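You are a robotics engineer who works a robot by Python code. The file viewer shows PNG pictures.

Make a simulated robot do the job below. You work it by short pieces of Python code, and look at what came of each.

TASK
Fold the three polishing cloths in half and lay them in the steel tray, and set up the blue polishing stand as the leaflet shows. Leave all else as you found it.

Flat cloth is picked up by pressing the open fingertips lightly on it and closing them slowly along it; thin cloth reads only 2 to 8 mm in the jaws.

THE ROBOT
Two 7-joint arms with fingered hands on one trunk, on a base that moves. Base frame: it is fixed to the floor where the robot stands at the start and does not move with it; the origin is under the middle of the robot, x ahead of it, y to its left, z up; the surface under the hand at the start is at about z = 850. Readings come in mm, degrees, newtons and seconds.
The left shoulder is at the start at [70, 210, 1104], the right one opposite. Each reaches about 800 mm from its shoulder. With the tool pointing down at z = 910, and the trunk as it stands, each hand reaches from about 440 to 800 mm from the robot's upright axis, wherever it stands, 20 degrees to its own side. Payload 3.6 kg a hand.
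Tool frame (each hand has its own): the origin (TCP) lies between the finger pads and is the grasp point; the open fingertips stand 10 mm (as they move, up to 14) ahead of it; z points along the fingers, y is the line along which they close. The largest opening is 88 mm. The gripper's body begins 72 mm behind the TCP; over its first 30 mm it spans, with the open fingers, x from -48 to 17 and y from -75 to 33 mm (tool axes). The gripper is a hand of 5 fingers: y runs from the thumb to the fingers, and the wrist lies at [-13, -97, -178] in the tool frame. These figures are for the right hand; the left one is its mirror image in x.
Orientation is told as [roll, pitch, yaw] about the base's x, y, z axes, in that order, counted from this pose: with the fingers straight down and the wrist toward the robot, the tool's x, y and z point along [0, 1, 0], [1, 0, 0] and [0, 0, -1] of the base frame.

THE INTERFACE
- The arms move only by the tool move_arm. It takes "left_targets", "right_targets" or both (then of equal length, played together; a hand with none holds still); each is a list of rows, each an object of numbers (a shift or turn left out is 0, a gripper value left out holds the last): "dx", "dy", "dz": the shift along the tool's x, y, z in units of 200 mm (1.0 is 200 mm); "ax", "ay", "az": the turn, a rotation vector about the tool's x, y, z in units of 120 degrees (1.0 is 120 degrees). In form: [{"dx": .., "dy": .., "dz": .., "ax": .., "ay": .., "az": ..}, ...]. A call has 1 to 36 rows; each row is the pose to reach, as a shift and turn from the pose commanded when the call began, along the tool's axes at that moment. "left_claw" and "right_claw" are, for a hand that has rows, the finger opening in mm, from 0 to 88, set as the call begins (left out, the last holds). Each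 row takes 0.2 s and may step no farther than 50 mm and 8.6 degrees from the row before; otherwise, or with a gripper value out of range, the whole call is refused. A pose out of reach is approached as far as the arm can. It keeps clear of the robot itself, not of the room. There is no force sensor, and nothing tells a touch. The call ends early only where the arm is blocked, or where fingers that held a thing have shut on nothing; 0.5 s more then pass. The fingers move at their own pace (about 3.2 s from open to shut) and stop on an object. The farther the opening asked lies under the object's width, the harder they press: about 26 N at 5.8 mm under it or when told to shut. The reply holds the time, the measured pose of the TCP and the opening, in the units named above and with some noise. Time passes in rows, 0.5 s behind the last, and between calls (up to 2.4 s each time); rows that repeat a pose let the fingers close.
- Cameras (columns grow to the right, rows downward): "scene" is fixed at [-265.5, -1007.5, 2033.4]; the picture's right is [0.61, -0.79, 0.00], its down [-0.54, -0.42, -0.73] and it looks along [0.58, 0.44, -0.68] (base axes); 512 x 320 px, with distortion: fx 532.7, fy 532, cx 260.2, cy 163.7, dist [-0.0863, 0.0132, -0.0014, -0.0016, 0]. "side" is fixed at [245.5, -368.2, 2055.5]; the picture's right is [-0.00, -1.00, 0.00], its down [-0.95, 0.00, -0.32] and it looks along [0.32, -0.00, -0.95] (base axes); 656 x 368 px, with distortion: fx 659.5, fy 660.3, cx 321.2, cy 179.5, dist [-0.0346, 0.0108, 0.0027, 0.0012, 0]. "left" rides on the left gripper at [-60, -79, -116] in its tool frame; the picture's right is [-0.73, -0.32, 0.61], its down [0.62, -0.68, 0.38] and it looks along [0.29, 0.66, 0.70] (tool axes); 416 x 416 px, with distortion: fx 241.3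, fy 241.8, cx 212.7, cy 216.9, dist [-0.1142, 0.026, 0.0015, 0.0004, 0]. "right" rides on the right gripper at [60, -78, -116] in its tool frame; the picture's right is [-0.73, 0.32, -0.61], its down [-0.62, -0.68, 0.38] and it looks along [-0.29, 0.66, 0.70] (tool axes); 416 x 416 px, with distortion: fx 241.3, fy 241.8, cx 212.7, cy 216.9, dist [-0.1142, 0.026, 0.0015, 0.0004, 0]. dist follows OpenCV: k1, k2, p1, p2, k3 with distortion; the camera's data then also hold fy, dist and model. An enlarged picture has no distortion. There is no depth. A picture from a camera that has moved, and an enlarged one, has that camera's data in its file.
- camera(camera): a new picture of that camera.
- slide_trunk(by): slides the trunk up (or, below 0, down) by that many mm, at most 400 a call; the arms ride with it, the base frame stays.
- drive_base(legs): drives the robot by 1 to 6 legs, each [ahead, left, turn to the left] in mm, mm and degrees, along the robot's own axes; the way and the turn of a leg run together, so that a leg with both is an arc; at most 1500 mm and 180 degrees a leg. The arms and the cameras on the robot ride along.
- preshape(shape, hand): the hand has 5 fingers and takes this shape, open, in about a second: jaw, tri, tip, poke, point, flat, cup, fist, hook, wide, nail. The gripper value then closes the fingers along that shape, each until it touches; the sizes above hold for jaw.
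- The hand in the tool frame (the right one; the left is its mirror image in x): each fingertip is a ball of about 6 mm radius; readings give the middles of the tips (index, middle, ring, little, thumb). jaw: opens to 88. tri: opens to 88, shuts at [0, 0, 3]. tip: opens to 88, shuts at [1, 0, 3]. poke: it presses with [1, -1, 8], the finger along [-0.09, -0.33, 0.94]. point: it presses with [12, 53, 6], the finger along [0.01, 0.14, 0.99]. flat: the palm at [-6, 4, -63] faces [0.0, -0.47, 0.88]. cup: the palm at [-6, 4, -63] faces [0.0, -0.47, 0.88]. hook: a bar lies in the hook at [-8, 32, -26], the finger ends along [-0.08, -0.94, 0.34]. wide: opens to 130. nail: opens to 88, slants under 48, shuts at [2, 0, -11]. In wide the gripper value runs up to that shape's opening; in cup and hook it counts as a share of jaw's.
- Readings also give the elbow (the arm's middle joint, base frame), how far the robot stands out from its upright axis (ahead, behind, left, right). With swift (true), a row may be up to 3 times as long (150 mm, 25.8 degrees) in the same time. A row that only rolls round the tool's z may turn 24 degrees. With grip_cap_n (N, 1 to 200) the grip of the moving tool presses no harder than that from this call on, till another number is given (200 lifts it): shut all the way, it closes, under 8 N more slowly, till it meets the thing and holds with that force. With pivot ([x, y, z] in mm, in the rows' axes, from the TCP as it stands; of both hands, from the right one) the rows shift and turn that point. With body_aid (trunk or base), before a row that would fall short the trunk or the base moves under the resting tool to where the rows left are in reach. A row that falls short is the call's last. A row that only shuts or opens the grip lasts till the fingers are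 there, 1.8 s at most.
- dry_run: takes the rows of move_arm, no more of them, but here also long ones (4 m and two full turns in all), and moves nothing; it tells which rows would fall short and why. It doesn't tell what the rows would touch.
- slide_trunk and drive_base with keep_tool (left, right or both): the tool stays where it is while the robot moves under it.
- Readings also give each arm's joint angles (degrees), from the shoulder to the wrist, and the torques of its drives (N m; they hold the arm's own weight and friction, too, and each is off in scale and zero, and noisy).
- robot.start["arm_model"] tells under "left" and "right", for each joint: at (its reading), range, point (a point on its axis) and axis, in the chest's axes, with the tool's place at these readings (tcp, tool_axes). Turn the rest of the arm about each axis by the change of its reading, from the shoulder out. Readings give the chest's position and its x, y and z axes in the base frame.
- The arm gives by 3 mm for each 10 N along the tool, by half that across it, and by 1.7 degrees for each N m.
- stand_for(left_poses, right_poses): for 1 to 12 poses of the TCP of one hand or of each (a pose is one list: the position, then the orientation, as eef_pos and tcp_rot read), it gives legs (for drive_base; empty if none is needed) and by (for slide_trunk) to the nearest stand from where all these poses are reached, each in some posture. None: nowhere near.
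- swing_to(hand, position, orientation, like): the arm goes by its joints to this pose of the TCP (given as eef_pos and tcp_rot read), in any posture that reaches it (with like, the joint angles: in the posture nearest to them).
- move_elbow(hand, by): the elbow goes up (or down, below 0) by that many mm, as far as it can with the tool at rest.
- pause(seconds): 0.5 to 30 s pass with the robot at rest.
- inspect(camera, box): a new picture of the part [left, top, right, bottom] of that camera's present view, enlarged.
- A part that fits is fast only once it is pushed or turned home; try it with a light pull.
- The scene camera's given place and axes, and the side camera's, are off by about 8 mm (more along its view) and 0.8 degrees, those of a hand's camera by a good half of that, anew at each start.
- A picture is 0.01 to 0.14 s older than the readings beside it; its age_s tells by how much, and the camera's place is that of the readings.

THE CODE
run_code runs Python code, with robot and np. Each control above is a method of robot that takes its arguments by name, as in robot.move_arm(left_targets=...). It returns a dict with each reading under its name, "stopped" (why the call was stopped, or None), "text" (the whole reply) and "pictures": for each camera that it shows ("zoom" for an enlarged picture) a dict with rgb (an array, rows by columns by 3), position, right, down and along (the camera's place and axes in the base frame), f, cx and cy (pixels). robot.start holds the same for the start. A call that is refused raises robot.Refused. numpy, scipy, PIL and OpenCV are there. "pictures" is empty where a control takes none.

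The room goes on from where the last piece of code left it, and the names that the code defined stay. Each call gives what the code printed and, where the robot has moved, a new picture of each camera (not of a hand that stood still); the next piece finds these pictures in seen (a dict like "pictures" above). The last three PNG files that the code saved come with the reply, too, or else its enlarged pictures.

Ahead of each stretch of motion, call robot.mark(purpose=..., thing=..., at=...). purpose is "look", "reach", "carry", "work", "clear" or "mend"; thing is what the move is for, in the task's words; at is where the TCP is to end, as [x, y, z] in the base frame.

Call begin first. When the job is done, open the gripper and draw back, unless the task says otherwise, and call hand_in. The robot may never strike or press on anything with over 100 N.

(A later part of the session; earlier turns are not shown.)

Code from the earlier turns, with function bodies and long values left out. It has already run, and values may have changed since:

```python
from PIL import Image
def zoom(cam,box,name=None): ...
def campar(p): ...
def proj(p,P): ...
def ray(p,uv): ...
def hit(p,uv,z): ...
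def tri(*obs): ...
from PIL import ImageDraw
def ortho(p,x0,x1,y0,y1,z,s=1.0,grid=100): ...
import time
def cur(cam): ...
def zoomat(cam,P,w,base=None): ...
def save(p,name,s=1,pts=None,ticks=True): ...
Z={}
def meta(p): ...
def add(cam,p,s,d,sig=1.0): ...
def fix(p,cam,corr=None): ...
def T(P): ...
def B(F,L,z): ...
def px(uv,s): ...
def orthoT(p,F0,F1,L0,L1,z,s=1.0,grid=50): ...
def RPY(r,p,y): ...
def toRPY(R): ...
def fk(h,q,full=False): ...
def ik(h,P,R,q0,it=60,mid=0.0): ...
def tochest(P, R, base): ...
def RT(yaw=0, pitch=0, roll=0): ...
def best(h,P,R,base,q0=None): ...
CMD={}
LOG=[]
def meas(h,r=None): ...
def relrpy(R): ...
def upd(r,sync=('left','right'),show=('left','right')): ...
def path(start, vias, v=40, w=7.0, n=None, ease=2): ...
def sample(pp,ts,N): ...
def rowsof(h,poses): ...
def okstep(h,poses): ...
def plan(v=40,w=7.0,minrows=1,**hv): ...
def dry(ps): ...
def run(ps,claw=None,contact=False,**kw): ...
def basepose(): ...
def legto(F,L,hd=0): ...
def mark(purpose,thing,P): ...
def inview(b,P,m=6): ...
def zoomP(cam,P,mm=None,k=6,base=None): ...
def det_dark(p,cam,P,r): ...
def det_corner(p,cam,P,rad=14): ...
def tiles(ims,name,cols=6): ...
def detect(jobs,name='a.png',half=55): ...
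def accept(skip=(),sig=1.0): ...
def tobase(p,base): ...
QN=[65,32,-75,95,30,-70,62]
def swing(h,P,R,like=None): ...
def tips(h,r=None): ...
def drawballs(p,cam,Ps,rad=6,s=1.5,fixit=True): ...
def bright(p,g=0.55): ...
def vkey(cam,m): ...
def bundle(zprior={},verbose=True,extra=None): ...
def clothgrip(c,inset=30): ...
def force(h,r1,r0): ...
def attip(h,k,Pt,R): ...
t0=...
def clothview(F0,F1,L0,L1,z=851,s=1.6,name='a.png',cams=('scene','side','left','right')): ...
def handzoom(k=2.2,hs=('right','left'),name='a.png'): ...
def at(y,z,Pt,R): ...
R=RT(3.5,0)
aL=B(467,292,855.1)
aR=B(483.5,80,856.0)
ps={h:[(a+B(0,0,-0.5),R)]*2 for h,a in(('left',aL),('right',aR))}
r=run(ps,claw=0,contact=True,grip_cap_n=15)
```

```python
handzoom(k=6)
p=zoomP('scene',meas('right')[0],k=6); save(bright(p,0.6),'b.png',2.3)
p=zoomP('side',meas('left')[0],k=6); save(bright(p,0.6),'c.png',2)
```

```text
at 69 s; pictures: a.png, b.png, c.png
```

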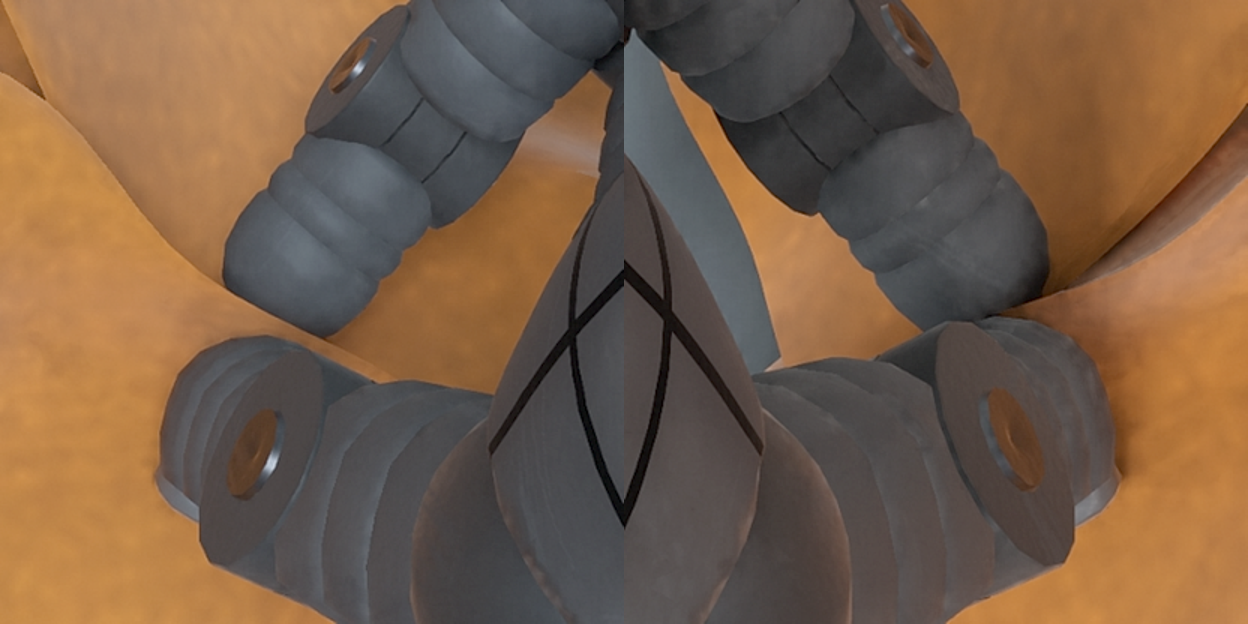

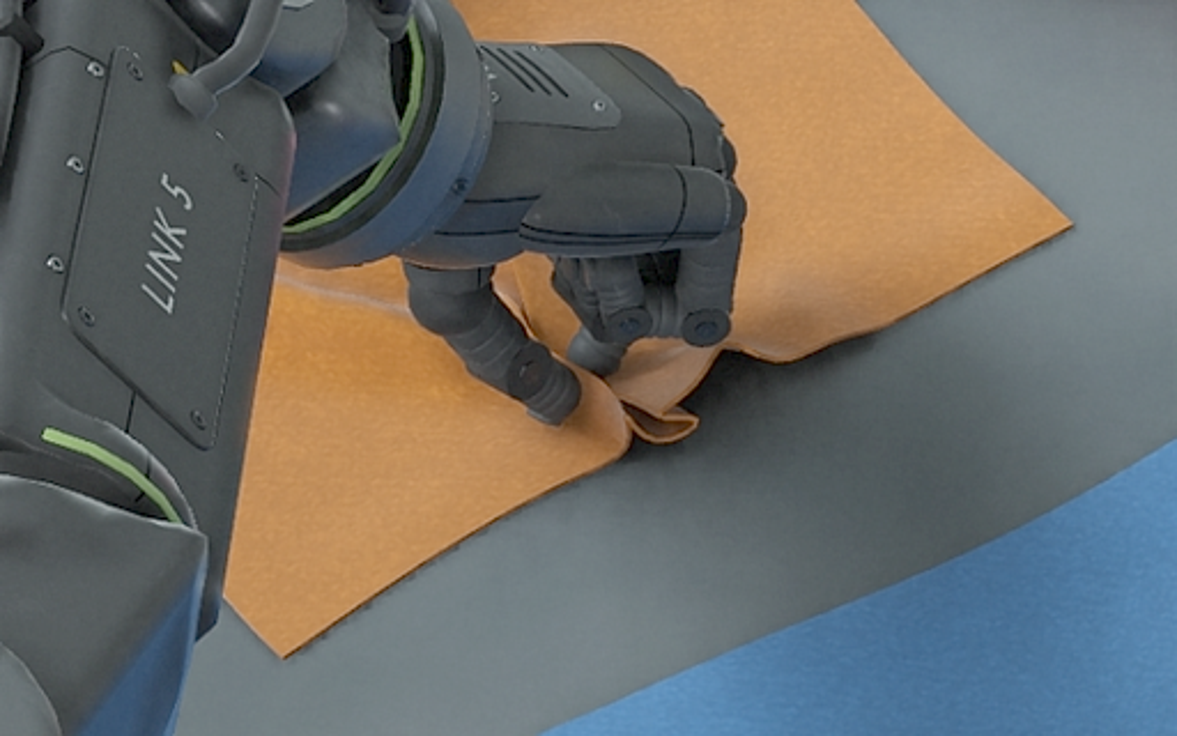

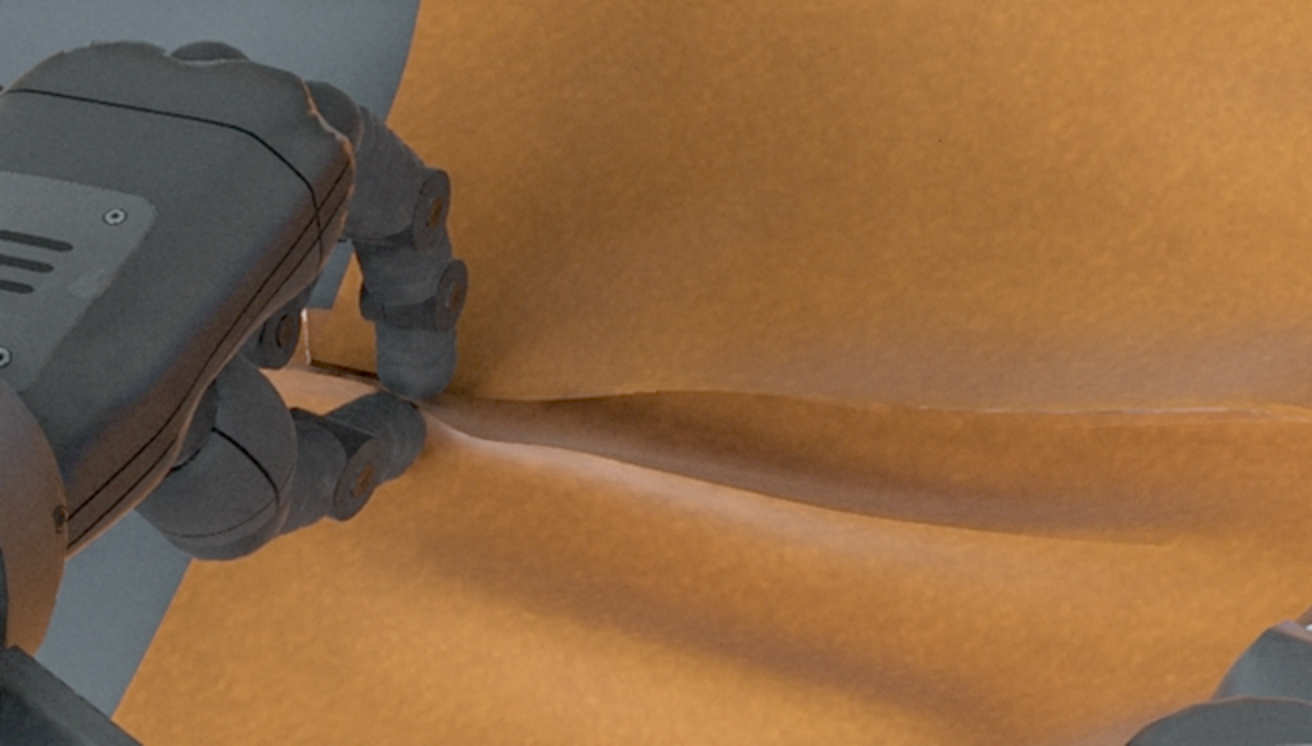

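```python
mark('work','orange polishing cloth',B(467,294,900))
ps=plan(left=[(B(467,294,900),R)],right=[(B(483,78,900),R)],v=10)
r=run(ps)
for h in('left','right'): print(r[h+'_fingertips'])
handzoom(k=3)
p=zoomP('scene',B(475,190,870),k=4); save(bright(p,0.6),'b.png',2.3)
```

```text
err left [0.2 0.4 0. ]
  err right [-0.  -0.6 -0.9]
t 70.2 stopped None base [-125.2  182.2] 0.2 chest 1184.1
  left [467.2 294.4 900. ] ypr [3.3 0.1 0.1] open 3.2 q [78.0, 34.0, -93.0, 95.0, 43.0, -69.0, 75.0] elb [ 205.  541. 1128.] tq [10.35, -0.12, 8.57, 0.65, -0.51, 0.28, 0.09]
  right [483.   77.4 899.1] ypr [ 3.2 -0.1  0.1] open 5.7 q [73.0, 33.0, -86.0, 91.0, 43.0, -66.0, 63.0] elb [ 206. -172. 1109.] tq [14.91, 1.25, 6.29, 1.68, -0.31, 0.23, 0.0]
  >> ["left joints allow a turn about the tool's z of: [110.0, -80.0]", "right joints allow a turn about the tool's z of: [80.0, -100.0]"]
[[-2.2, 0.7, 0.8], [6.5, -1.9, -48.7], [21.6, -3.6, -55.0], [30.7, -4.6, -58.5], [0.1, -11.0, 1.9]]
[[2.7, 0.5, 0.2], [-7.2, -1.8, -48.7], [-20.7, -3.2, -54.5], [-32.1, -4.7, -58.8], [-1.4, -11.1, 2.2]]
at 71 s; pictures: scene, right, left, side, a.png, b.png
```

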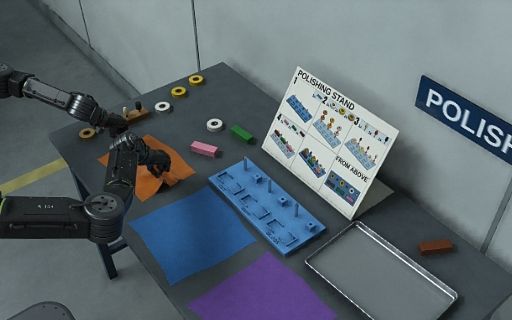

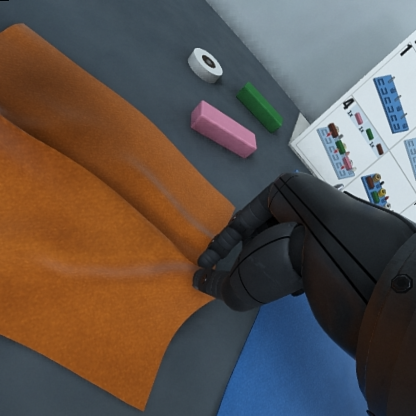

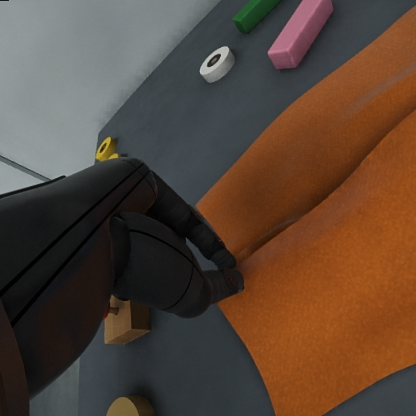

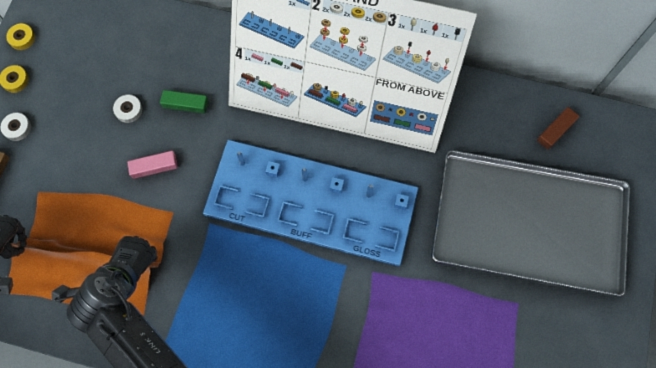

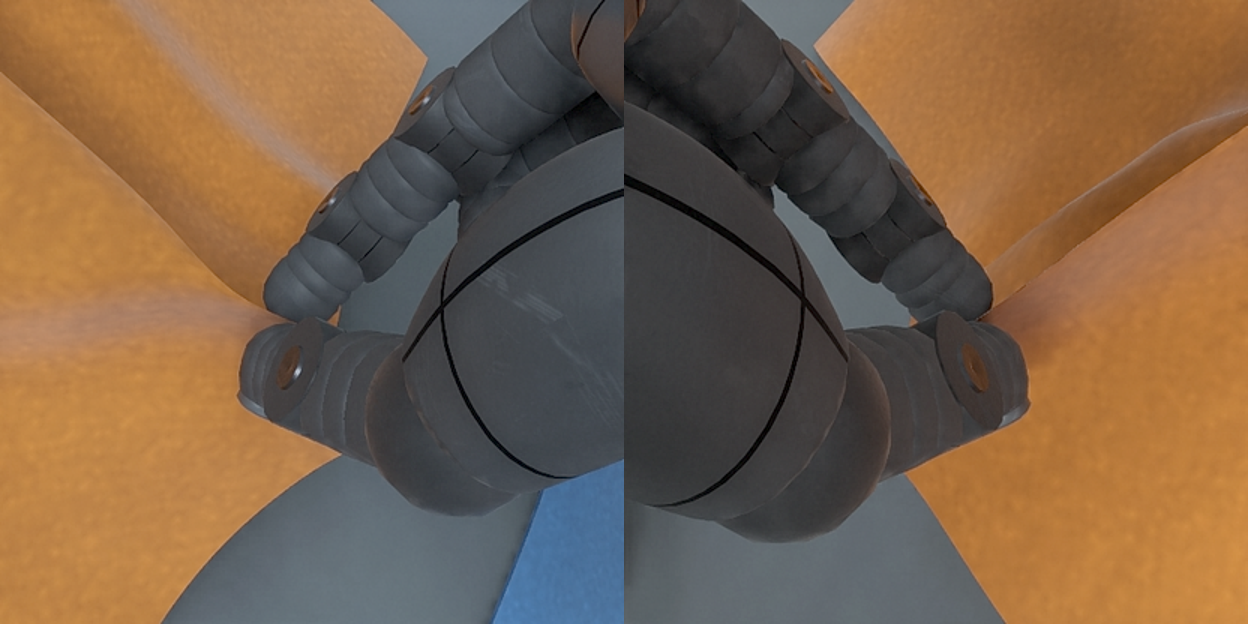

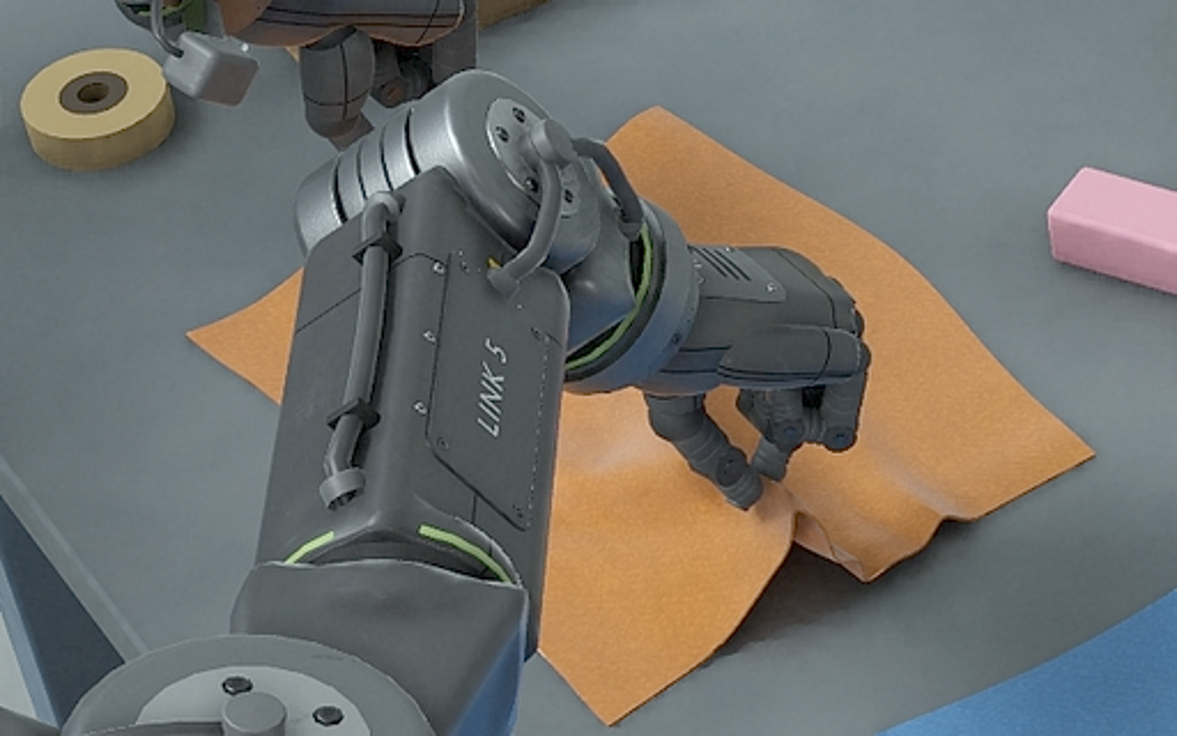

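```python
clothview(290,650,0,400,name='a.png')
sc=zoomP('scene',B(475,190,870),k=4); q=fix(sc,'scene')
for n,uv in dict(NR=(610,724),NL=(186,334),FR=(1095,456),FL=(657,107)).items(): print(n,T(hit(q,px(uv,2.3),851)))
for h in('left','right'): print(h,T((tips(h)[0]+tips(h)[4])/2))
save(bright(cur('right'),0.7),'b.png',2);save(bright(cur('left'),0.7),'c.png',2)
```

```text
NR [398.3  50.9 851. ]
NL [376.9 321.3 851. ]
FR [597.1  55.6 851. ]
FL [576.3 325.2 851. ]
left [462.1 293.1 898.6]
right [477.6  77.7 897.9]
at 73 s; pictures: a.png, b.png, c.png
```

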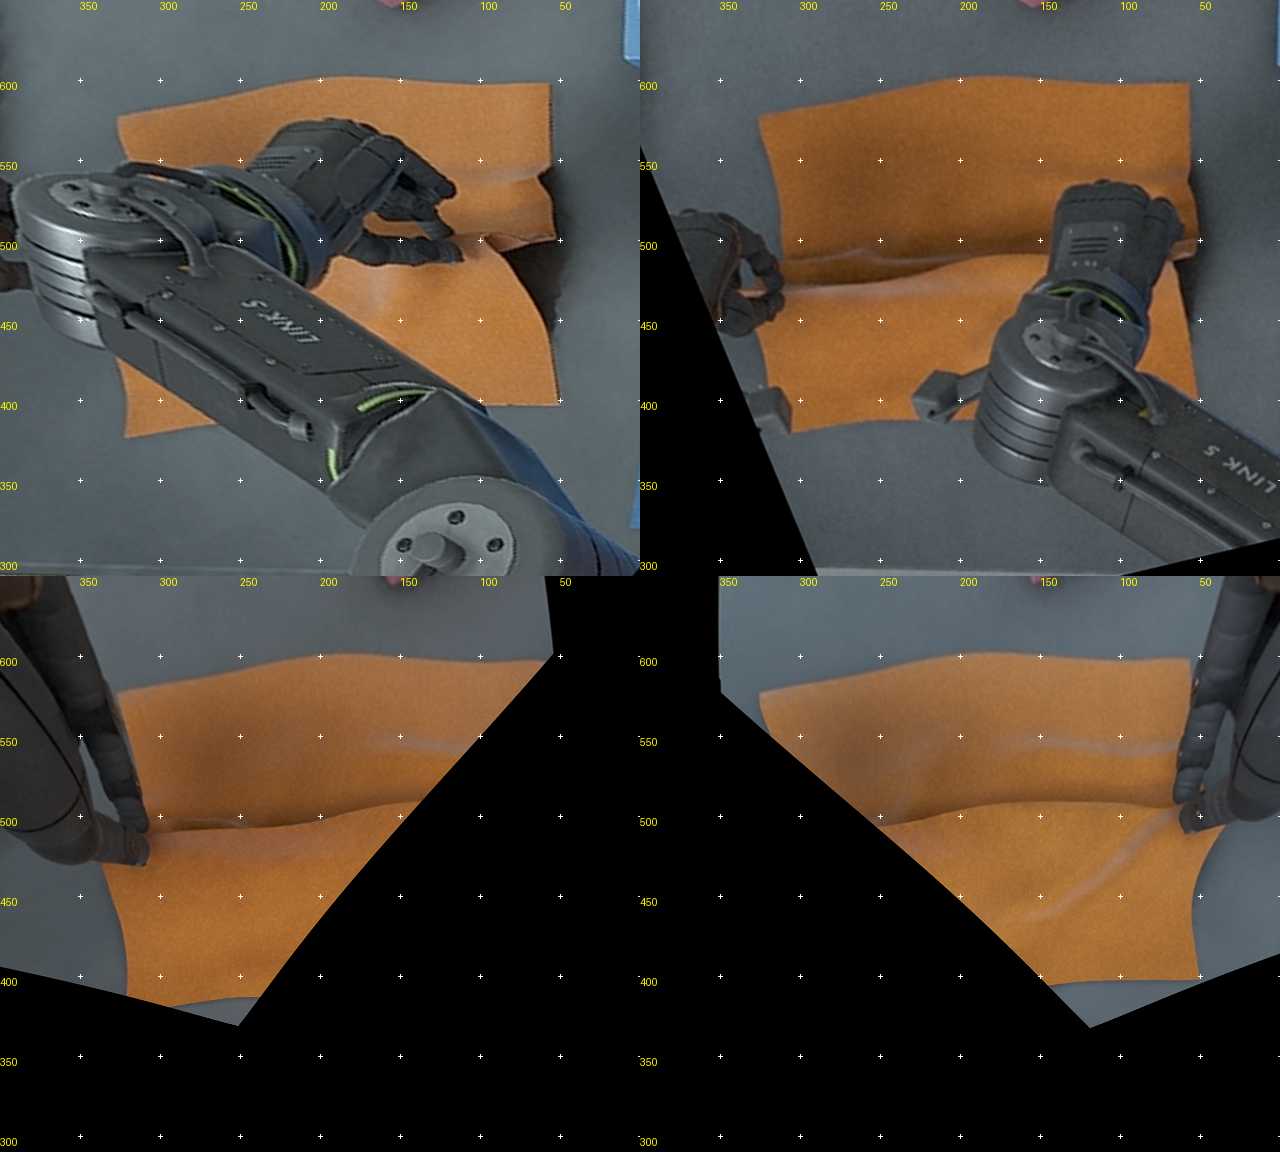

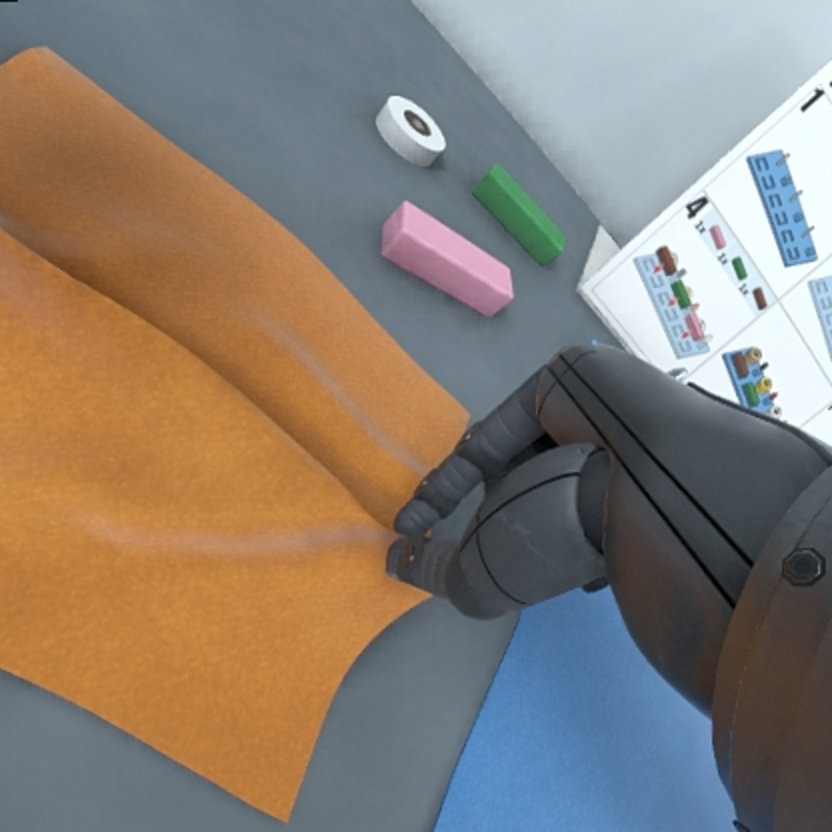

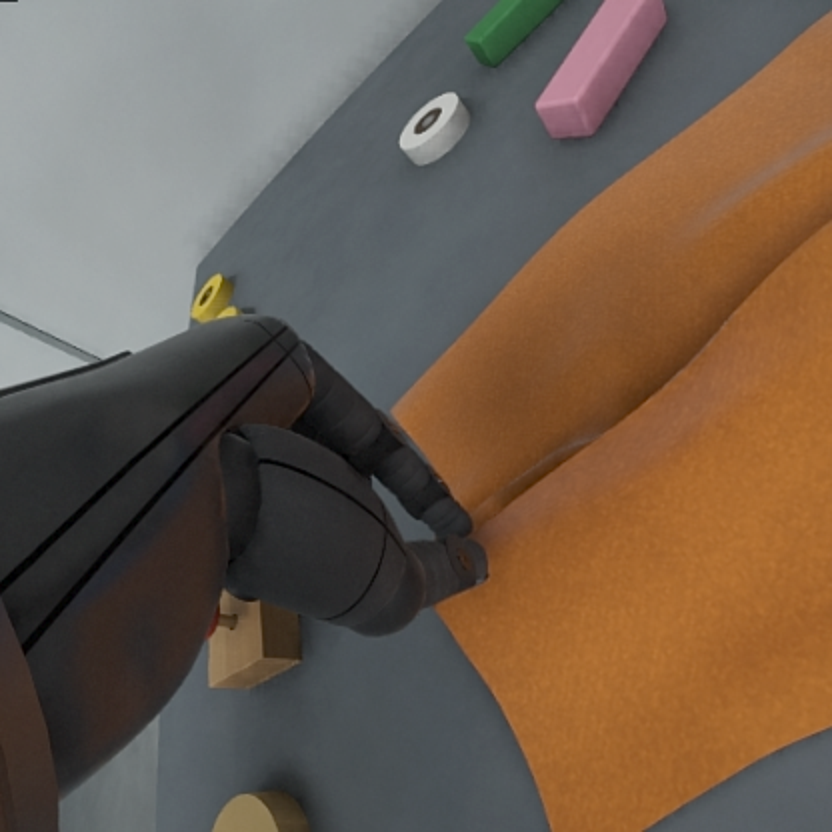

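```python
from scipy.linalg import solve_banded
import matplotlib; matplotlib.use('Agg'); import matplotlib.pyplot as plt
def sim2d(Lc,traj,ang,Lb=17,mu=0.5,ds=6.0,dt=0.0008,floor=0):
    # traj: (t,F,z) of the pinch; ang: direction of the clamp from straight down, toward +F
    n=int(round(Lc/ds)); ds=Lc/n; t,Fx,Zx=np.array(traj,float).T
    d=np.array([np.sin(np.radians(ang)),-np.cos(np.radians(ang))])
    x=np.array([[Fx[0],Zx[0]-i*ds] for i in range(n+1)],float); v=np.zeros_like(x)
    kb=9810*Lb**3/ds**4; w=np.ones(n+1); w[0]=0; out=[]; lam=np.zeros(n)
    N=int((t[-1]+0.6)/dt)
    for k in range(-800,N):
        tt=k*dt; p=np.array([np.interp(tt,t,Fx),np.interp(tt,t,Zx)])
        xe=np.vstack([x[0]-d*ds,x]); c=xe[:-2]-2*xe[1:-1]+xe[2:]; c[0]*=0.3
        f=np.zeros_like(xe); f[:-2]-=kb*c; f[1:-1]+=2*kb*c; f[2:]-=kb*c; f=f[1:]; f[:,1]-=9810
        e=x[1:]-x[:-1]; u=e/np.linalg.norm(e,axis=1)[:,None]
        v=(v+dt*f)*(1-12*dt); y=x+dt*v; y[0]=p
        y[:-1]+=w[:-1,None]*lam[:,None]*u; y[1:]-=w[1:,None]*lam[:,None]*u
        pen=np.maximum(floor-y[:,1],0); y[:,1]+=pen; dx=y[:,0]-x[:,0]; y[:,0]-=np.sign(dx)*np.minimum(abs(dx),mu*pen)
        e=y[1:]-y[:-1]; l=np.linalg.norm(e,axis=1); u=e/l[:,None]
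        ab=np.zeros((3,n)); ab[1]=w[:-1]+w[1:]; o=-(u[:-1]*u[1:]).sum(1); ab[0,1:]=o; ab[2,:-1]=o
        dl=solve_banded((1,1),ab,l-ds,check_finite=False); 
        y[:-1]+=w[:-1,None]*dl[:,None]*u; y[1:]-=w[1:,None]*dl[:,None]*u; lam=0.9*lam+0.5*dl
        v=(y-x)/dt; x=y
        if k>=0 and k%int(0.4/dt)==0: out.append(x.copy())
    out.append(x.copy()); return out
def timed(pts,v=45):
    pts=np.array(pts,float); t=np.concatenate([[0],np.cumsum(np.linalg.norm(np.diff(pts,axis=0),axis=1))/v]); return np.c_[t,pts]
paths={'A':[(645,178),(690,140),(655,112),(665,98),(760,14)],'B':[(648,178),(675,150),(662,104),(760,14)],'C':[(650,176),(700,128),(652,108),(668,92),(760,14)]}
fig,ax=plt.subplots(3,3,figsize=(15,11)); t0=time.time()
for i,(k,pth) in enumerate(paths.items()):
    for j,(Lb,mu) in enumerate([(17,0.5),(24,0.3),(13,0.8)]):
        tr=timed(pth); a=sim2d(170,tr,35,Lb,mu); b=sim2d(102,tr,-15,Lb,mu,floor=2)
        for s in a: ax[i,j].plot(*s.T,'r',lw=.5)
        for s in b: ax[i,j].plot(*s.T,'b',lw=.5)
        ax[i,j].plot(*a[-1].T,'r',lw=2);ax[i,j].plot(*b[-1].T,'b',lw=2); ax[i,j].set_aspect('equal'); ax[i,j].set_title(f'{k} {Lb} {mu} {a[-1][-1,0]:.0f} {b[-1][-1,0]:.0f}')
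plt.tight_layout(); plt.savefig('a.png',dpi=80); plt.close(); print(time.time()-t0)
```

```text
Traceback (most recent call last):
  File "code44", line 3, in <module>
    import matplotlib; matplotlib.use('Agg'); import matplotlib.pyplot as plt
    ^^^^^^^^^^^^^^^^^
ModuleNotFoundError: No module named 'matplotlib'
at 73 s; pictures: none, as the robot has not moved
```

```python
from scipy.linalg import solve_banded
def sim2d(Lc,traj,ang,Lb=17,mu=0.5,ds=6.0,dt=0.0008,floor=0):
    n=int(round(Lc/ds)); ds=Lc/n; t,Fx,Zx=np.array(traj,float).T
    d=np.array([np.sin(np.radians(ang)),-np.cos(np.radians(ang))])
    x=np.array([[Fx[0],Zx[0]-i*ds] for i in range(n+1)],float); v=np.zeros_like(x)
    kb=9810*Lb**3/ds**4; w=np.ones(n+1); w[0]=0; out=[]; lam=np.zeros(n)
    N=int((t[-1]+0.6)/dt)
    for k in range(-800,N):
        tt=k*dt; p=np.array([np.interp(tt,t,Fx),np.interp(tt,t,Zx)])
        xe=np.vstack([x[0]-d*ds,x]); c=xe[:-2]-2*xe[1:-1]+xe[2:]; c[0]*=0.3
        f=np.zeros_like(xe); f[:-2]-=kb*c; f[1:-1]+=2*kb*c; f[2:]-=kb*c; f=f[1:]; f[:,1]-=9810
        e=x[1:]-x[:-1]; u=e/np.linalg.norm(e,axis=1)[:,None]
        v=(v+dt*f)*(1-12*dt); y=x+dt*v; y[0]=p
        y[:-1]+=w[:-1,None]*lam[:,None]*u; y[1:]-=w[1:,None]*lam[:,None]*u
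        pen=np.maximum(floor-y[:,1],0); y[:,1]+=pen; dx=y[:,0]-x[:,0]; y[:,0]-=np.sign(dx)*np.minimum(abs(dx),mu*pen)
        e=y[1:]-y[:-1]; l=np.linalg.norm(e,axis=1); u=e/l[:,None]
        ab=np.zeros((3,n)); ab[1]=w[:-1]+w[1:]; o=-(u[:-1]*u[1:]).sum(1); ab[0,1:]=o; ab[2,:-1]=o
        dl=solve_banded((1,1),ab,l-ds,check_finite=False)
        y[:-1]+=w[:-1,None]*dl[:,None]*u; y[1:]-=w[1:,None]*dl[:,None]*u; lam=0.9*lam+0.5*dl
        v=(y-x)/dt; x=y
        if k>=0 and k%int(0.4/dt)==0: out.append(x.copy())
    out.append(x.copy()); return out
def timed(pts,v=45):
    pts=np.array(pts,float); t=np.concatenate([[0],np.cumsum(np.linalg.norm(np.diff(pts,axis=0),axis=1))/v]); return np.c_[t,pts]
def simplot(paths,Ll,Ls,pars=[(17,0.5),(24,0.3),(13,0.8)],angs=(35,-15)):
    ims=[]
    for k,pth in paths.items():
        for Lb,mu in pars:
            tr=timed(pth); a=sim2d(Ll,tr,angs[0],Lb,mu); b=sim2d(Ls,tr,angs[1],Lb,mu,floor=2)
            im=Image.new('RGB',(420,330),'white'); dr=ImageDraw.Draw(im)
            g=lambda s:[((p[0]-600)*1.7,320-p[1]*1.7) for p in s]
            for s in a: dr.line(g(s),fill=(255,150,150))
            for s in b: dr.line(g(s),fill=(150,150,255))
            dr.line(g(a[-1]),fill='red',width=2); dr.line(g(b[-1]),fill='blue',width=2)
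            dr.text((200,5),f'{k} Lb{Lb} mu{mu} ends {a[-1][-1,0]:.0f} {b[-1][-1,0]:.0f} fold {a[-1][:,0].max():.0f}',fill='black'); ims.append(im)
    tiles(ims,'a.png',len(pars))
t0=time.time()
simplot({'A':[(645,178),(690,140),(655,112),(665,98),(760,14)],'B':[(648,178),(675,150),(662,104),(760,14)],'C':[(650,176),(700,128),(652,108),(668,92),(760,14)]},170,102)
print(time.time()-t0)
```

```text
8.354693174362183
at 73 s; pictures: a.png
```

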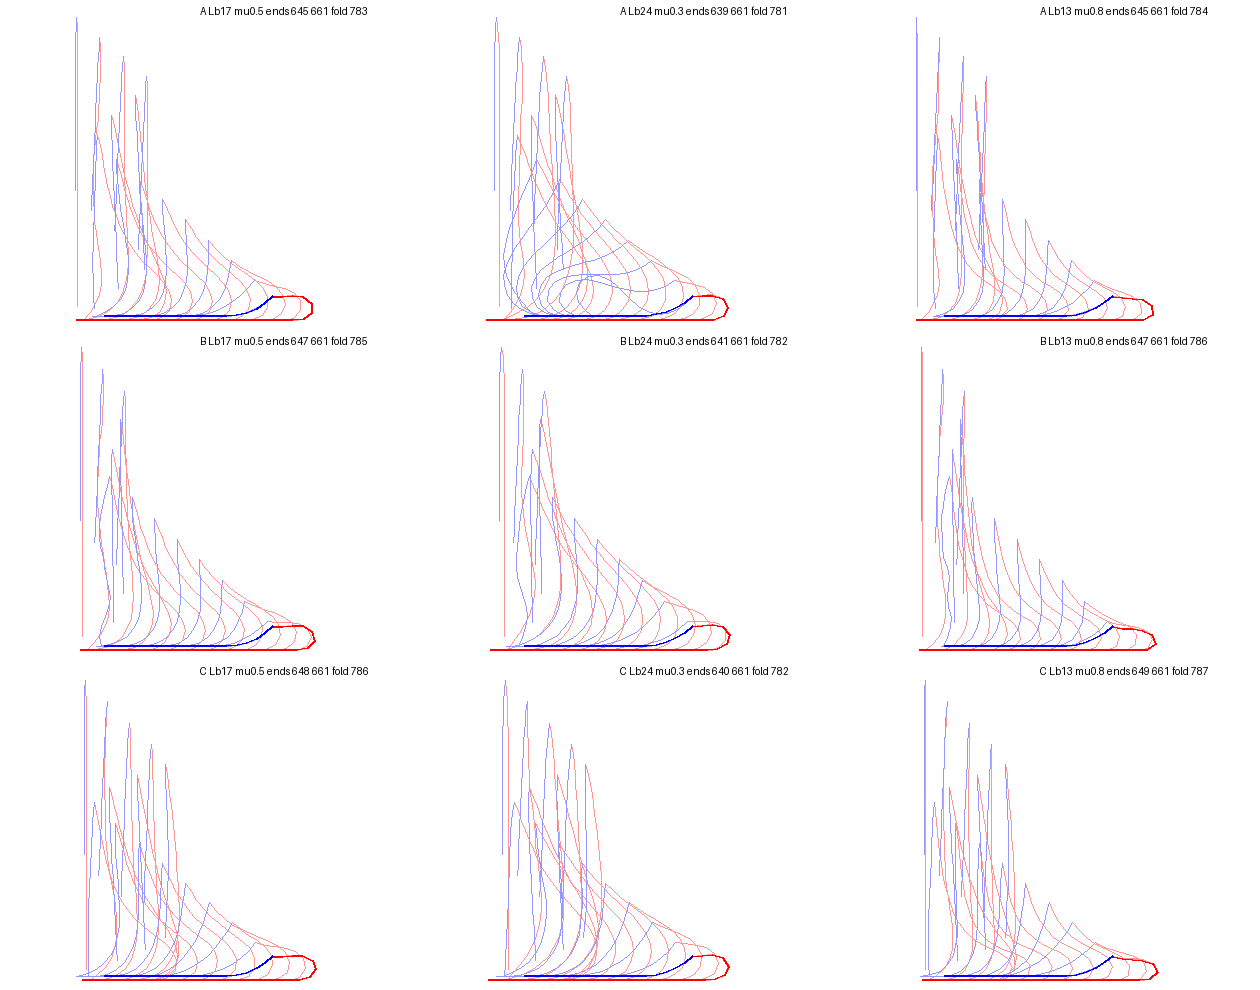

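```python
for bF in(-15,0):
  for pi in(15,22,28):
    print(bF,pi,best('right',B(768+5,-715,868),RT(2.5,pi),(bF,-608,0,1184),QN),best('right',B(665,-715,1040),RT(2.5,pi),(bF,-608,0,1184),QN))
def pair(F,L,z,yaw,pitch,half=108.5):
    d=np.array([-np.sin(np.radians(yaw)),np.cos(np.radians(yaw))])
    R=RT(yaw,pitch)
    return {'left':(B(F+half*d[0],L+half*d[1],z),R),'right':(B(F-half*d[0],L-half*d[1],z),R)}
def pairvias(lst,half=108.5):
    v={'left':[],'right':[]}
    for x in lst:
        p=pair(*x[:5],half=half)
        for h in v: v[h].append(p[h]+tuple(x[5:]))
    return v
v=pairvias([(485,186,980,3.2,8,25),(505,186,1062,2.5,20,28)])
ps=plan(**v); dry(ps)
mark('work','orange polishing cloth',ps['left'][-1][0])
r=run(ps)
p=zoomP('scene',B(505,190,960),k=3); save(bright(p,0.6),'b.png',2.3)
```

```text
-15 15 (array([  72.,   -6., -107.,    3.,   90.,  -21.,   18.]), np.float64(23.3), array([ 354., -149.,  -98.])) (array([ 84.,  31., -81.,  85.,  42., -64.,  59.]), np.float64(0.0), array([ 345., -341.,  -23.]))
-15 22 (array([ 67.,  -2., -51.,  16.,  17., -21.,  34.]), np.float64(0.0), array([ 356., -175., -104.])) (array([ 77.,  32., -74.,  90.,  29., -64.,  61.]), np.float64(0.0), array([ 337., -348.,  -54.]))
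-15 28 (array([ 61.,   3., -50.,  28.,  -0., -22.,  50.]), np.float64(0.0), array([ 346., -200., -133.])) (array([ 68.,  32., -65.,  94.,  18., -64.,  60.]), np.float64(0.0), array([ 328., -347.,  -90.]))
0 15 (array([ 66.,   2., -54.,  25.,  26., -33.,  30.]), np.float64(0.0), array([ 356., -194., -107.])) (array([ 85.,  33., -82.,  90.,  41., -66.,  62.]), np.float64(0.0), array([ 340., -351.,  -20.]))
0 22 (array([ 61.,   6., -54.,  36.,  12., -31.,  42.]), np.float64(0.0), array([ 345., -219., -135.])) (array([ 77.,  34., -75.,  94.,  29., -66.,  64.]), np.float64(0.0), array([ 333., -357.,  -51.]))
0 28 (array([ 56.,   8., -51.,  41.,  -1., -28.,  51.]), np.float64(0.0), array([ 334., -226., -154.])) (array([ 68.,  34., -66.,  98.,  18., -66.,  62.]), np.float64(0.0), array([ 323., -356.,  -88.]))
rows 8 ['every row is in reach']
  err left [-0.6  0.6  0.3]
  err right [-0.4 -0.5  0.6]
t 75.0 stopped None base [-125.2  182.2] 0.2 chest 1181.6
  left [ 499.6  295.  1062.3] ypr [ 2.8 19.8 -0.2] open 3.4 q [91.0, 38.0, -88.0, 105.0, 37.0, -74.0, 77.0] elb [ 203.  557. 1187.] tq [10.53, -1.03, 9.11, 0.47, -0.92, 0.38, 0.12]
  right [ 509.4   77.1 1062.6] ypr [ 2.7 20.   0.1] open 3.4 q [85.0, 38.0, -80.0, 103.0, 36.0, -71.0, 68.0] elb [ 204. -192. 1162.] tq [14.51, 0.06, 6.67, 0.84, -0.7, 0.26, 0.07]
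  >> ["left joints allow a turn about the tool's z of: [130.0, -90.0]", "right joints allow a turn about the tool's z of: [100.0, -120.0]"]
at 75 s; pictures: scene, right, left, side, b.png
```

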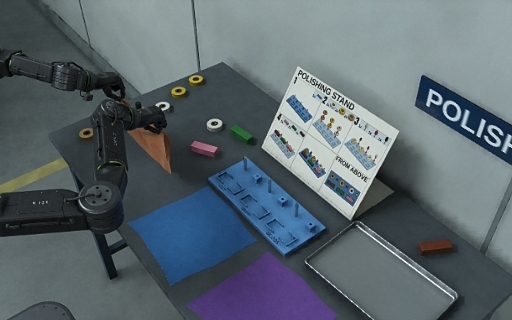

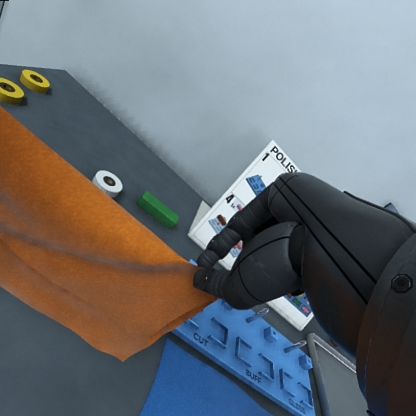

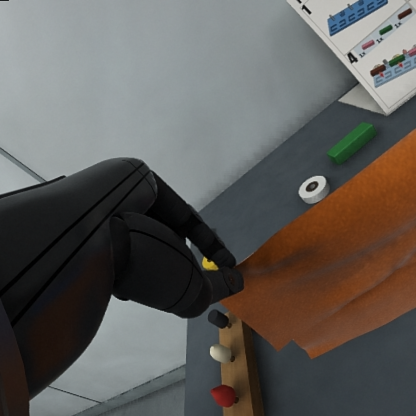

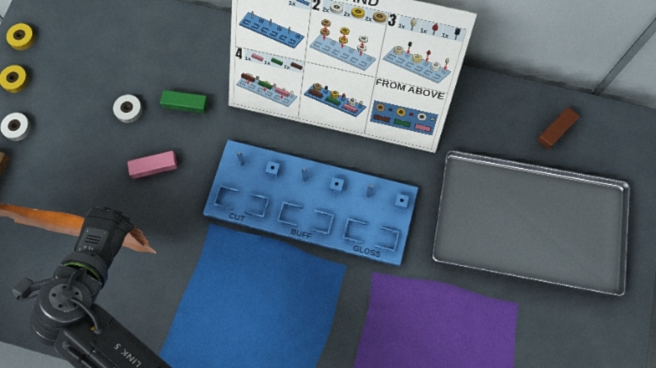

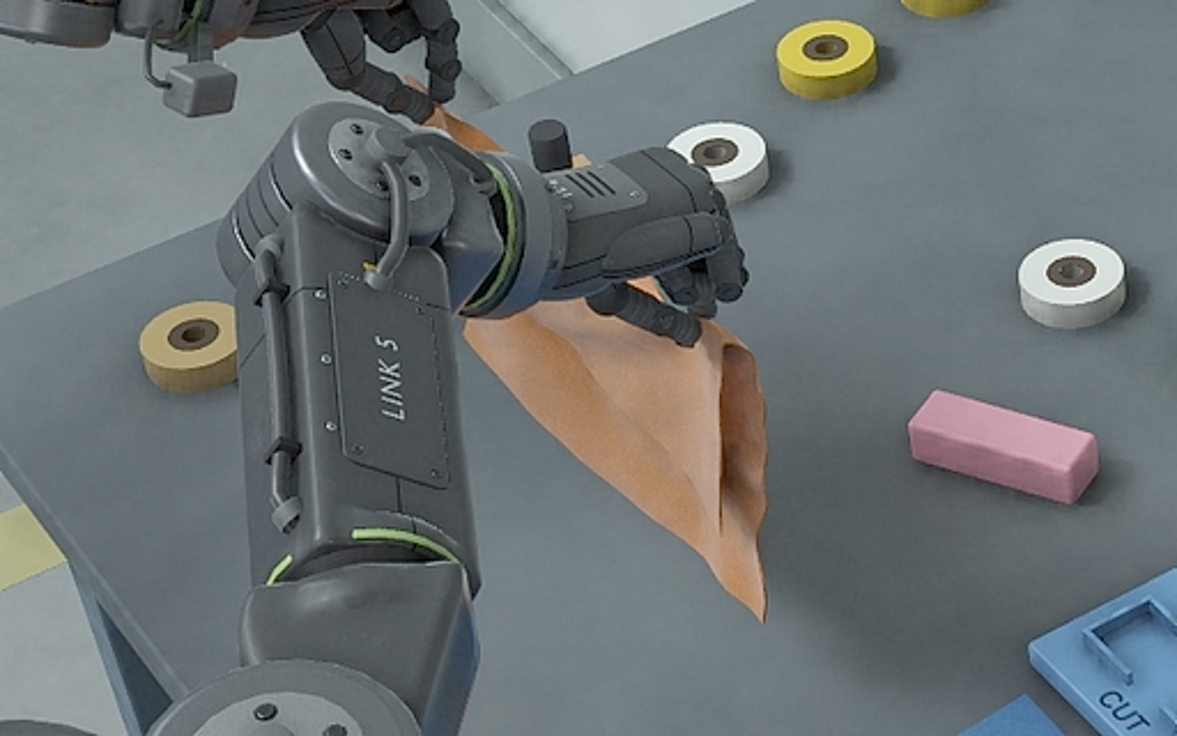

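```python
X,e=tri((fix(p,'scene'),px((765,622),2.3)),(fix(cur('side'),'side'),(156,253))); print(T(X),e)
X2,e=tri((fix(p,'scene'),px((720,535),2.3)),(fix(cur('right'),'right'),(124,360))); print(T(X2),e)
if X[2]>880:
    mark('carry','orange polishing cloth',B(625,-499,1062))
    upd(robot.drive_base(legs=[legto(0,-604)]))
    p=zoomP('scene',B(640,-608,960),k=2.5); save(bright(p,0.6),'b.png',2.3)
```

```text
[504.7  50.  902.5] [2.7, 2.7]
[490.2  63.7 949.9] [4.2, 4.2]
t 82.4 stopped None base [  -0.4 -582.9] 0.6 chest 1181.6
  left [ 627.9 -467.4 1062.3] ypr [ 3.1 19.8 -0.2] open 3.4 q [91.0, 38.0, -88.0, 104.0, 37.0, -74.0, 77.0] elb [ 328. -207. 1187.] tq [10.29, -1.56, 8.6, -0.02, -0.87, 0.37, 0.07]
  right [ 638.2 -684.9 1062.3] ypr [ 3.1 20.   0.1] open 3.4 q [85.0, 38.0, -80.0, 103.0, 36.0, -71.0, 68.0] elb [ 335. -955. 1162.] tq [14.16, 0.83, 6.52, 1.17, -0.6, 0.27, 0.03]
at 83 s; pictures: scene, right, left, side, b.png
```

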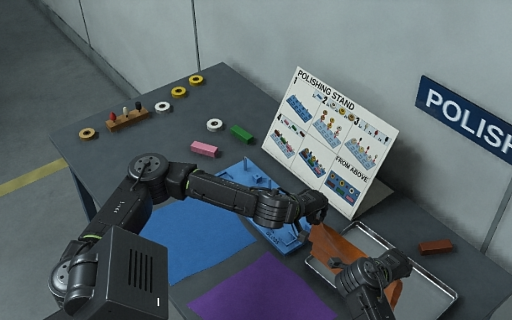

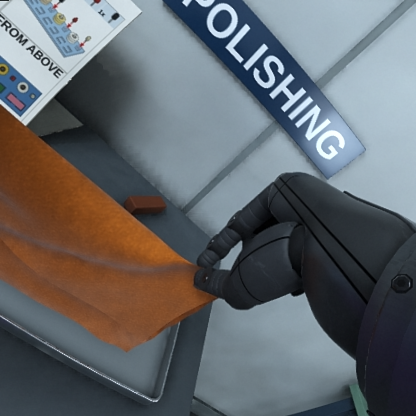

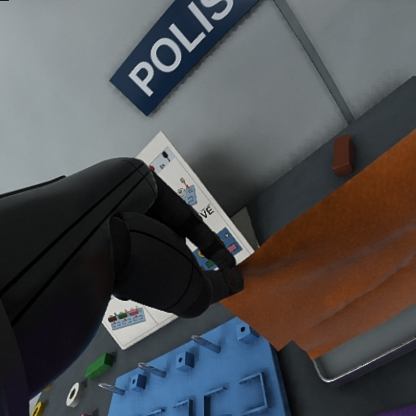

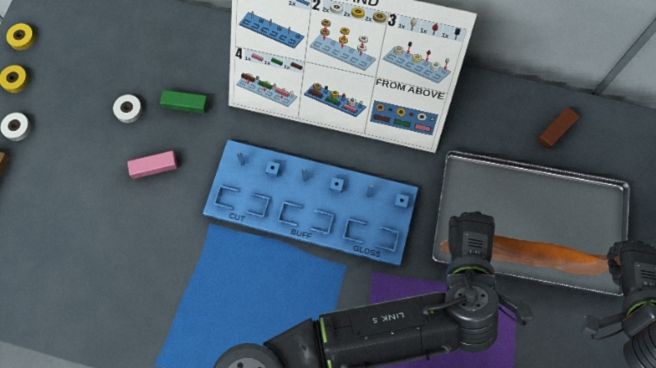

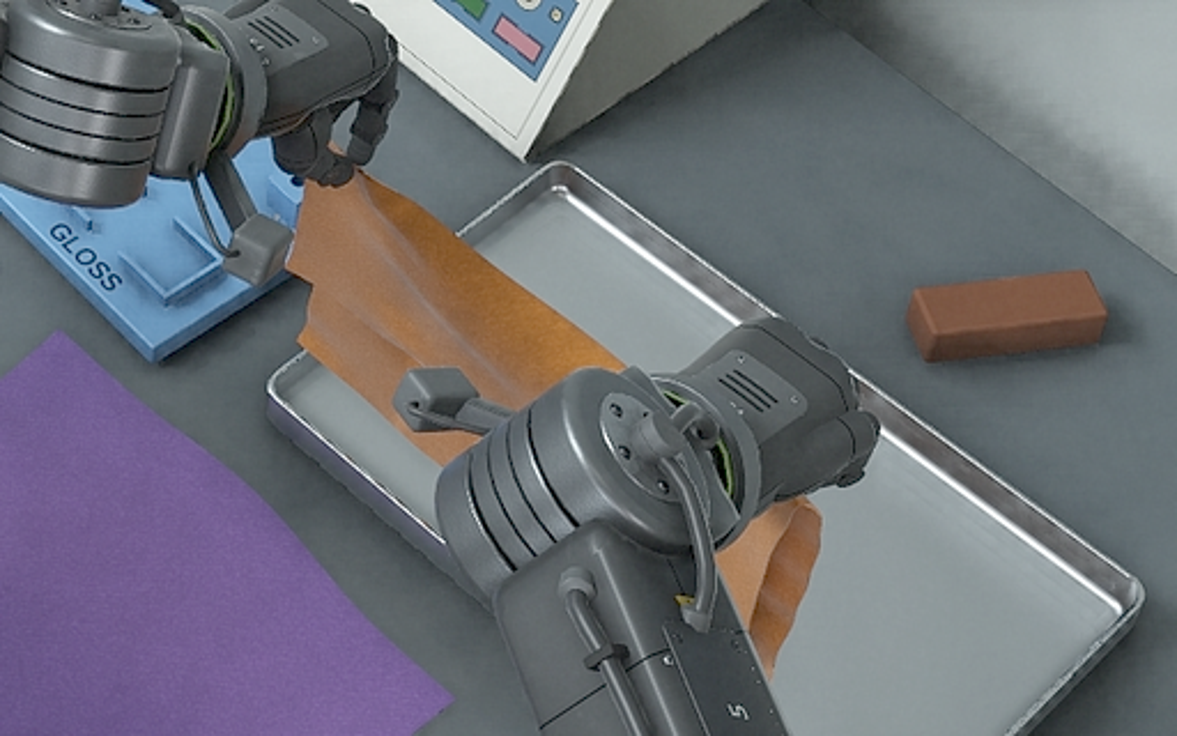

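```python
q=fix(p,'scene'); lc=fix(cur('left'),'left')
for n,a,b in [('long',(298,340),(310,358)),('short',(286,264),(279,348))]:
    X,e=tri((q,px(a,2.3)),(lc,b)); print(n,T(X),e)
s3=fix(Z['side3'],'side'); c4=fix(Z['scene4'],'scene')
TR={}
for n,uv in dict(FL=(726,154),FR=(1227,241),NL=(685,452),NR=(1212,549)).items(): TR[n]=T(hit(s3,px(uv,2),875)); print(n,TR[n])
TC=np.mean(list(TR.values()),0); d=(TR['FL']+TR['NL']-TR['FR']-TR['NR']); TY=-np.degrees(np.arctan2(d[0],d[1])); print(TC,TY)
simplot({'A':[(660,178),(688,146),(672,116),(684,98),(765,14)],'B':[(660,178),(680,152),(676,112),(765,14)]},163,109)
```

```text
long [ 636.4 -437.6  892.7] [1.2, 1.2]
short [ 622.1 -440.3  963.5] [0.3, 0.3]
FL [ 832.5 -426.8  875. ]
FR [ 848.5 -777.3  875. ]
NL [ 614.6 -436.6  875. ]
NR [ 630.7 -785.4  875. ]
[ 731.6 -606.5  875. ] 2.6288121657286294
at 83 s; pictures: a.png
```

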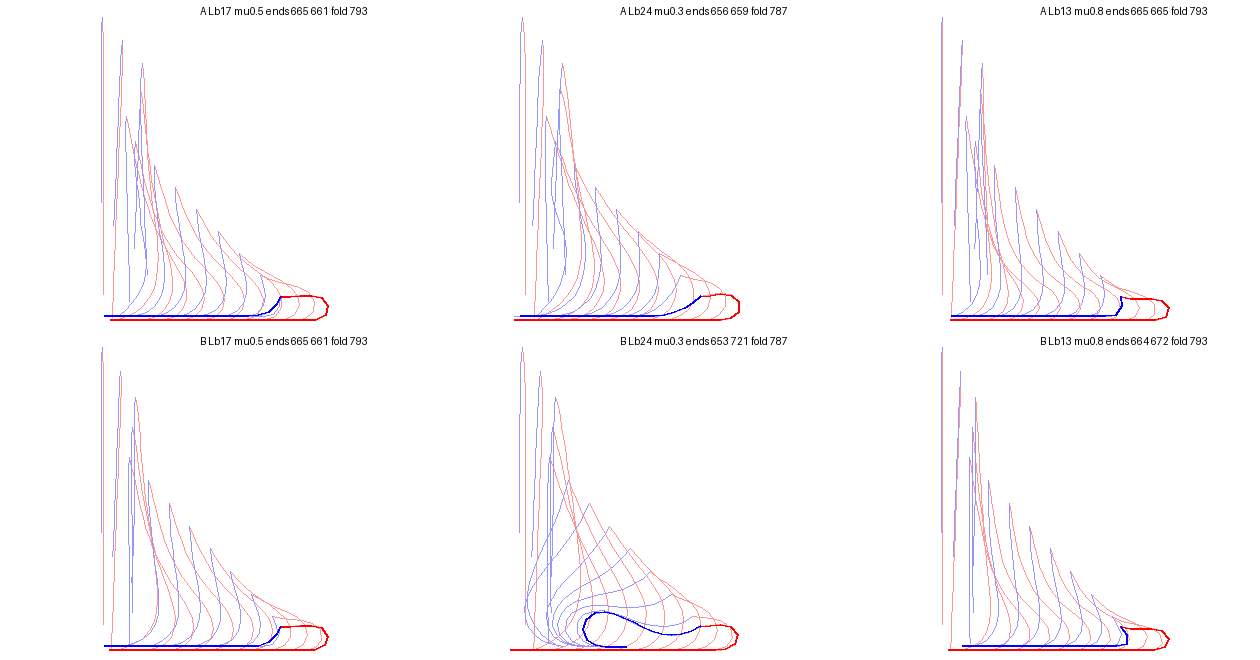

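```python
def trayL(F): return TC[1]+(F-TC[0])*np.tan(np.radians(TY))
def lay(pts,pitch=22): return pairvias([(F+4,trayL(F),855+h,TY,pitch,sp) for F,h,sp in pts])
ps=plan(**lay([(650,188,16),(688,146,11),(670,118,9)])); dry(ps)
mark('carry','orange polishing cloth',ps['left'][-1][0])
r=run(ps)
p=zoomP('scene',B(690,-608,880),k=2.7); save(bright(p,0.6),'b.png',2.3)
p=zoomP('side',B(700,-608,880),k=2.4); save(bright(p,0.6),'c.png',1.8)
tiles([save(bright(cur(h),0.7),None,1.5) for h in('right','left')],'a.png',2)
```

```text
rows 13 ['every row is in reach']
  err left [0.3 0.1 0.4]
  err right [-0.2  0.1  0.1]
t 86.3 stopped None base [  -0.4 -582.9] 0.6 chest 1180.7
  left [ 669.3 -500.9  973.4] ypr [ 2.6 22.   0. ] open 3.4 q [82.0, 28.0, -92.0, 91.0, 24.0, -65.0, 82.0] elb [ 350. -252. 1139.] tq [10.7, -0.82, 8.22, 0.72, -0.85, 0.31, 0.0]
  right [ 678.8 -717.7  973.1] ypr [ 2.5 21.9 -0.2] open 3.2 q [75.0, 38.0, -83.0, 92.0, 25.0, -58.0, 70.0] elb [ 327. -957. 1118.] tq [14.11, 1.44, 6.35, 1.81, -0.55, 0.2, 0.06]
  >> ["left joints allow a turn about the tool's z of: [50.0, -90.0]", "right joints allow a turn about the tool's z of: [110.0, -40.0]"]
at 87 s; pictures: scene, right, left, side, b.png, c.png, a.png
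```

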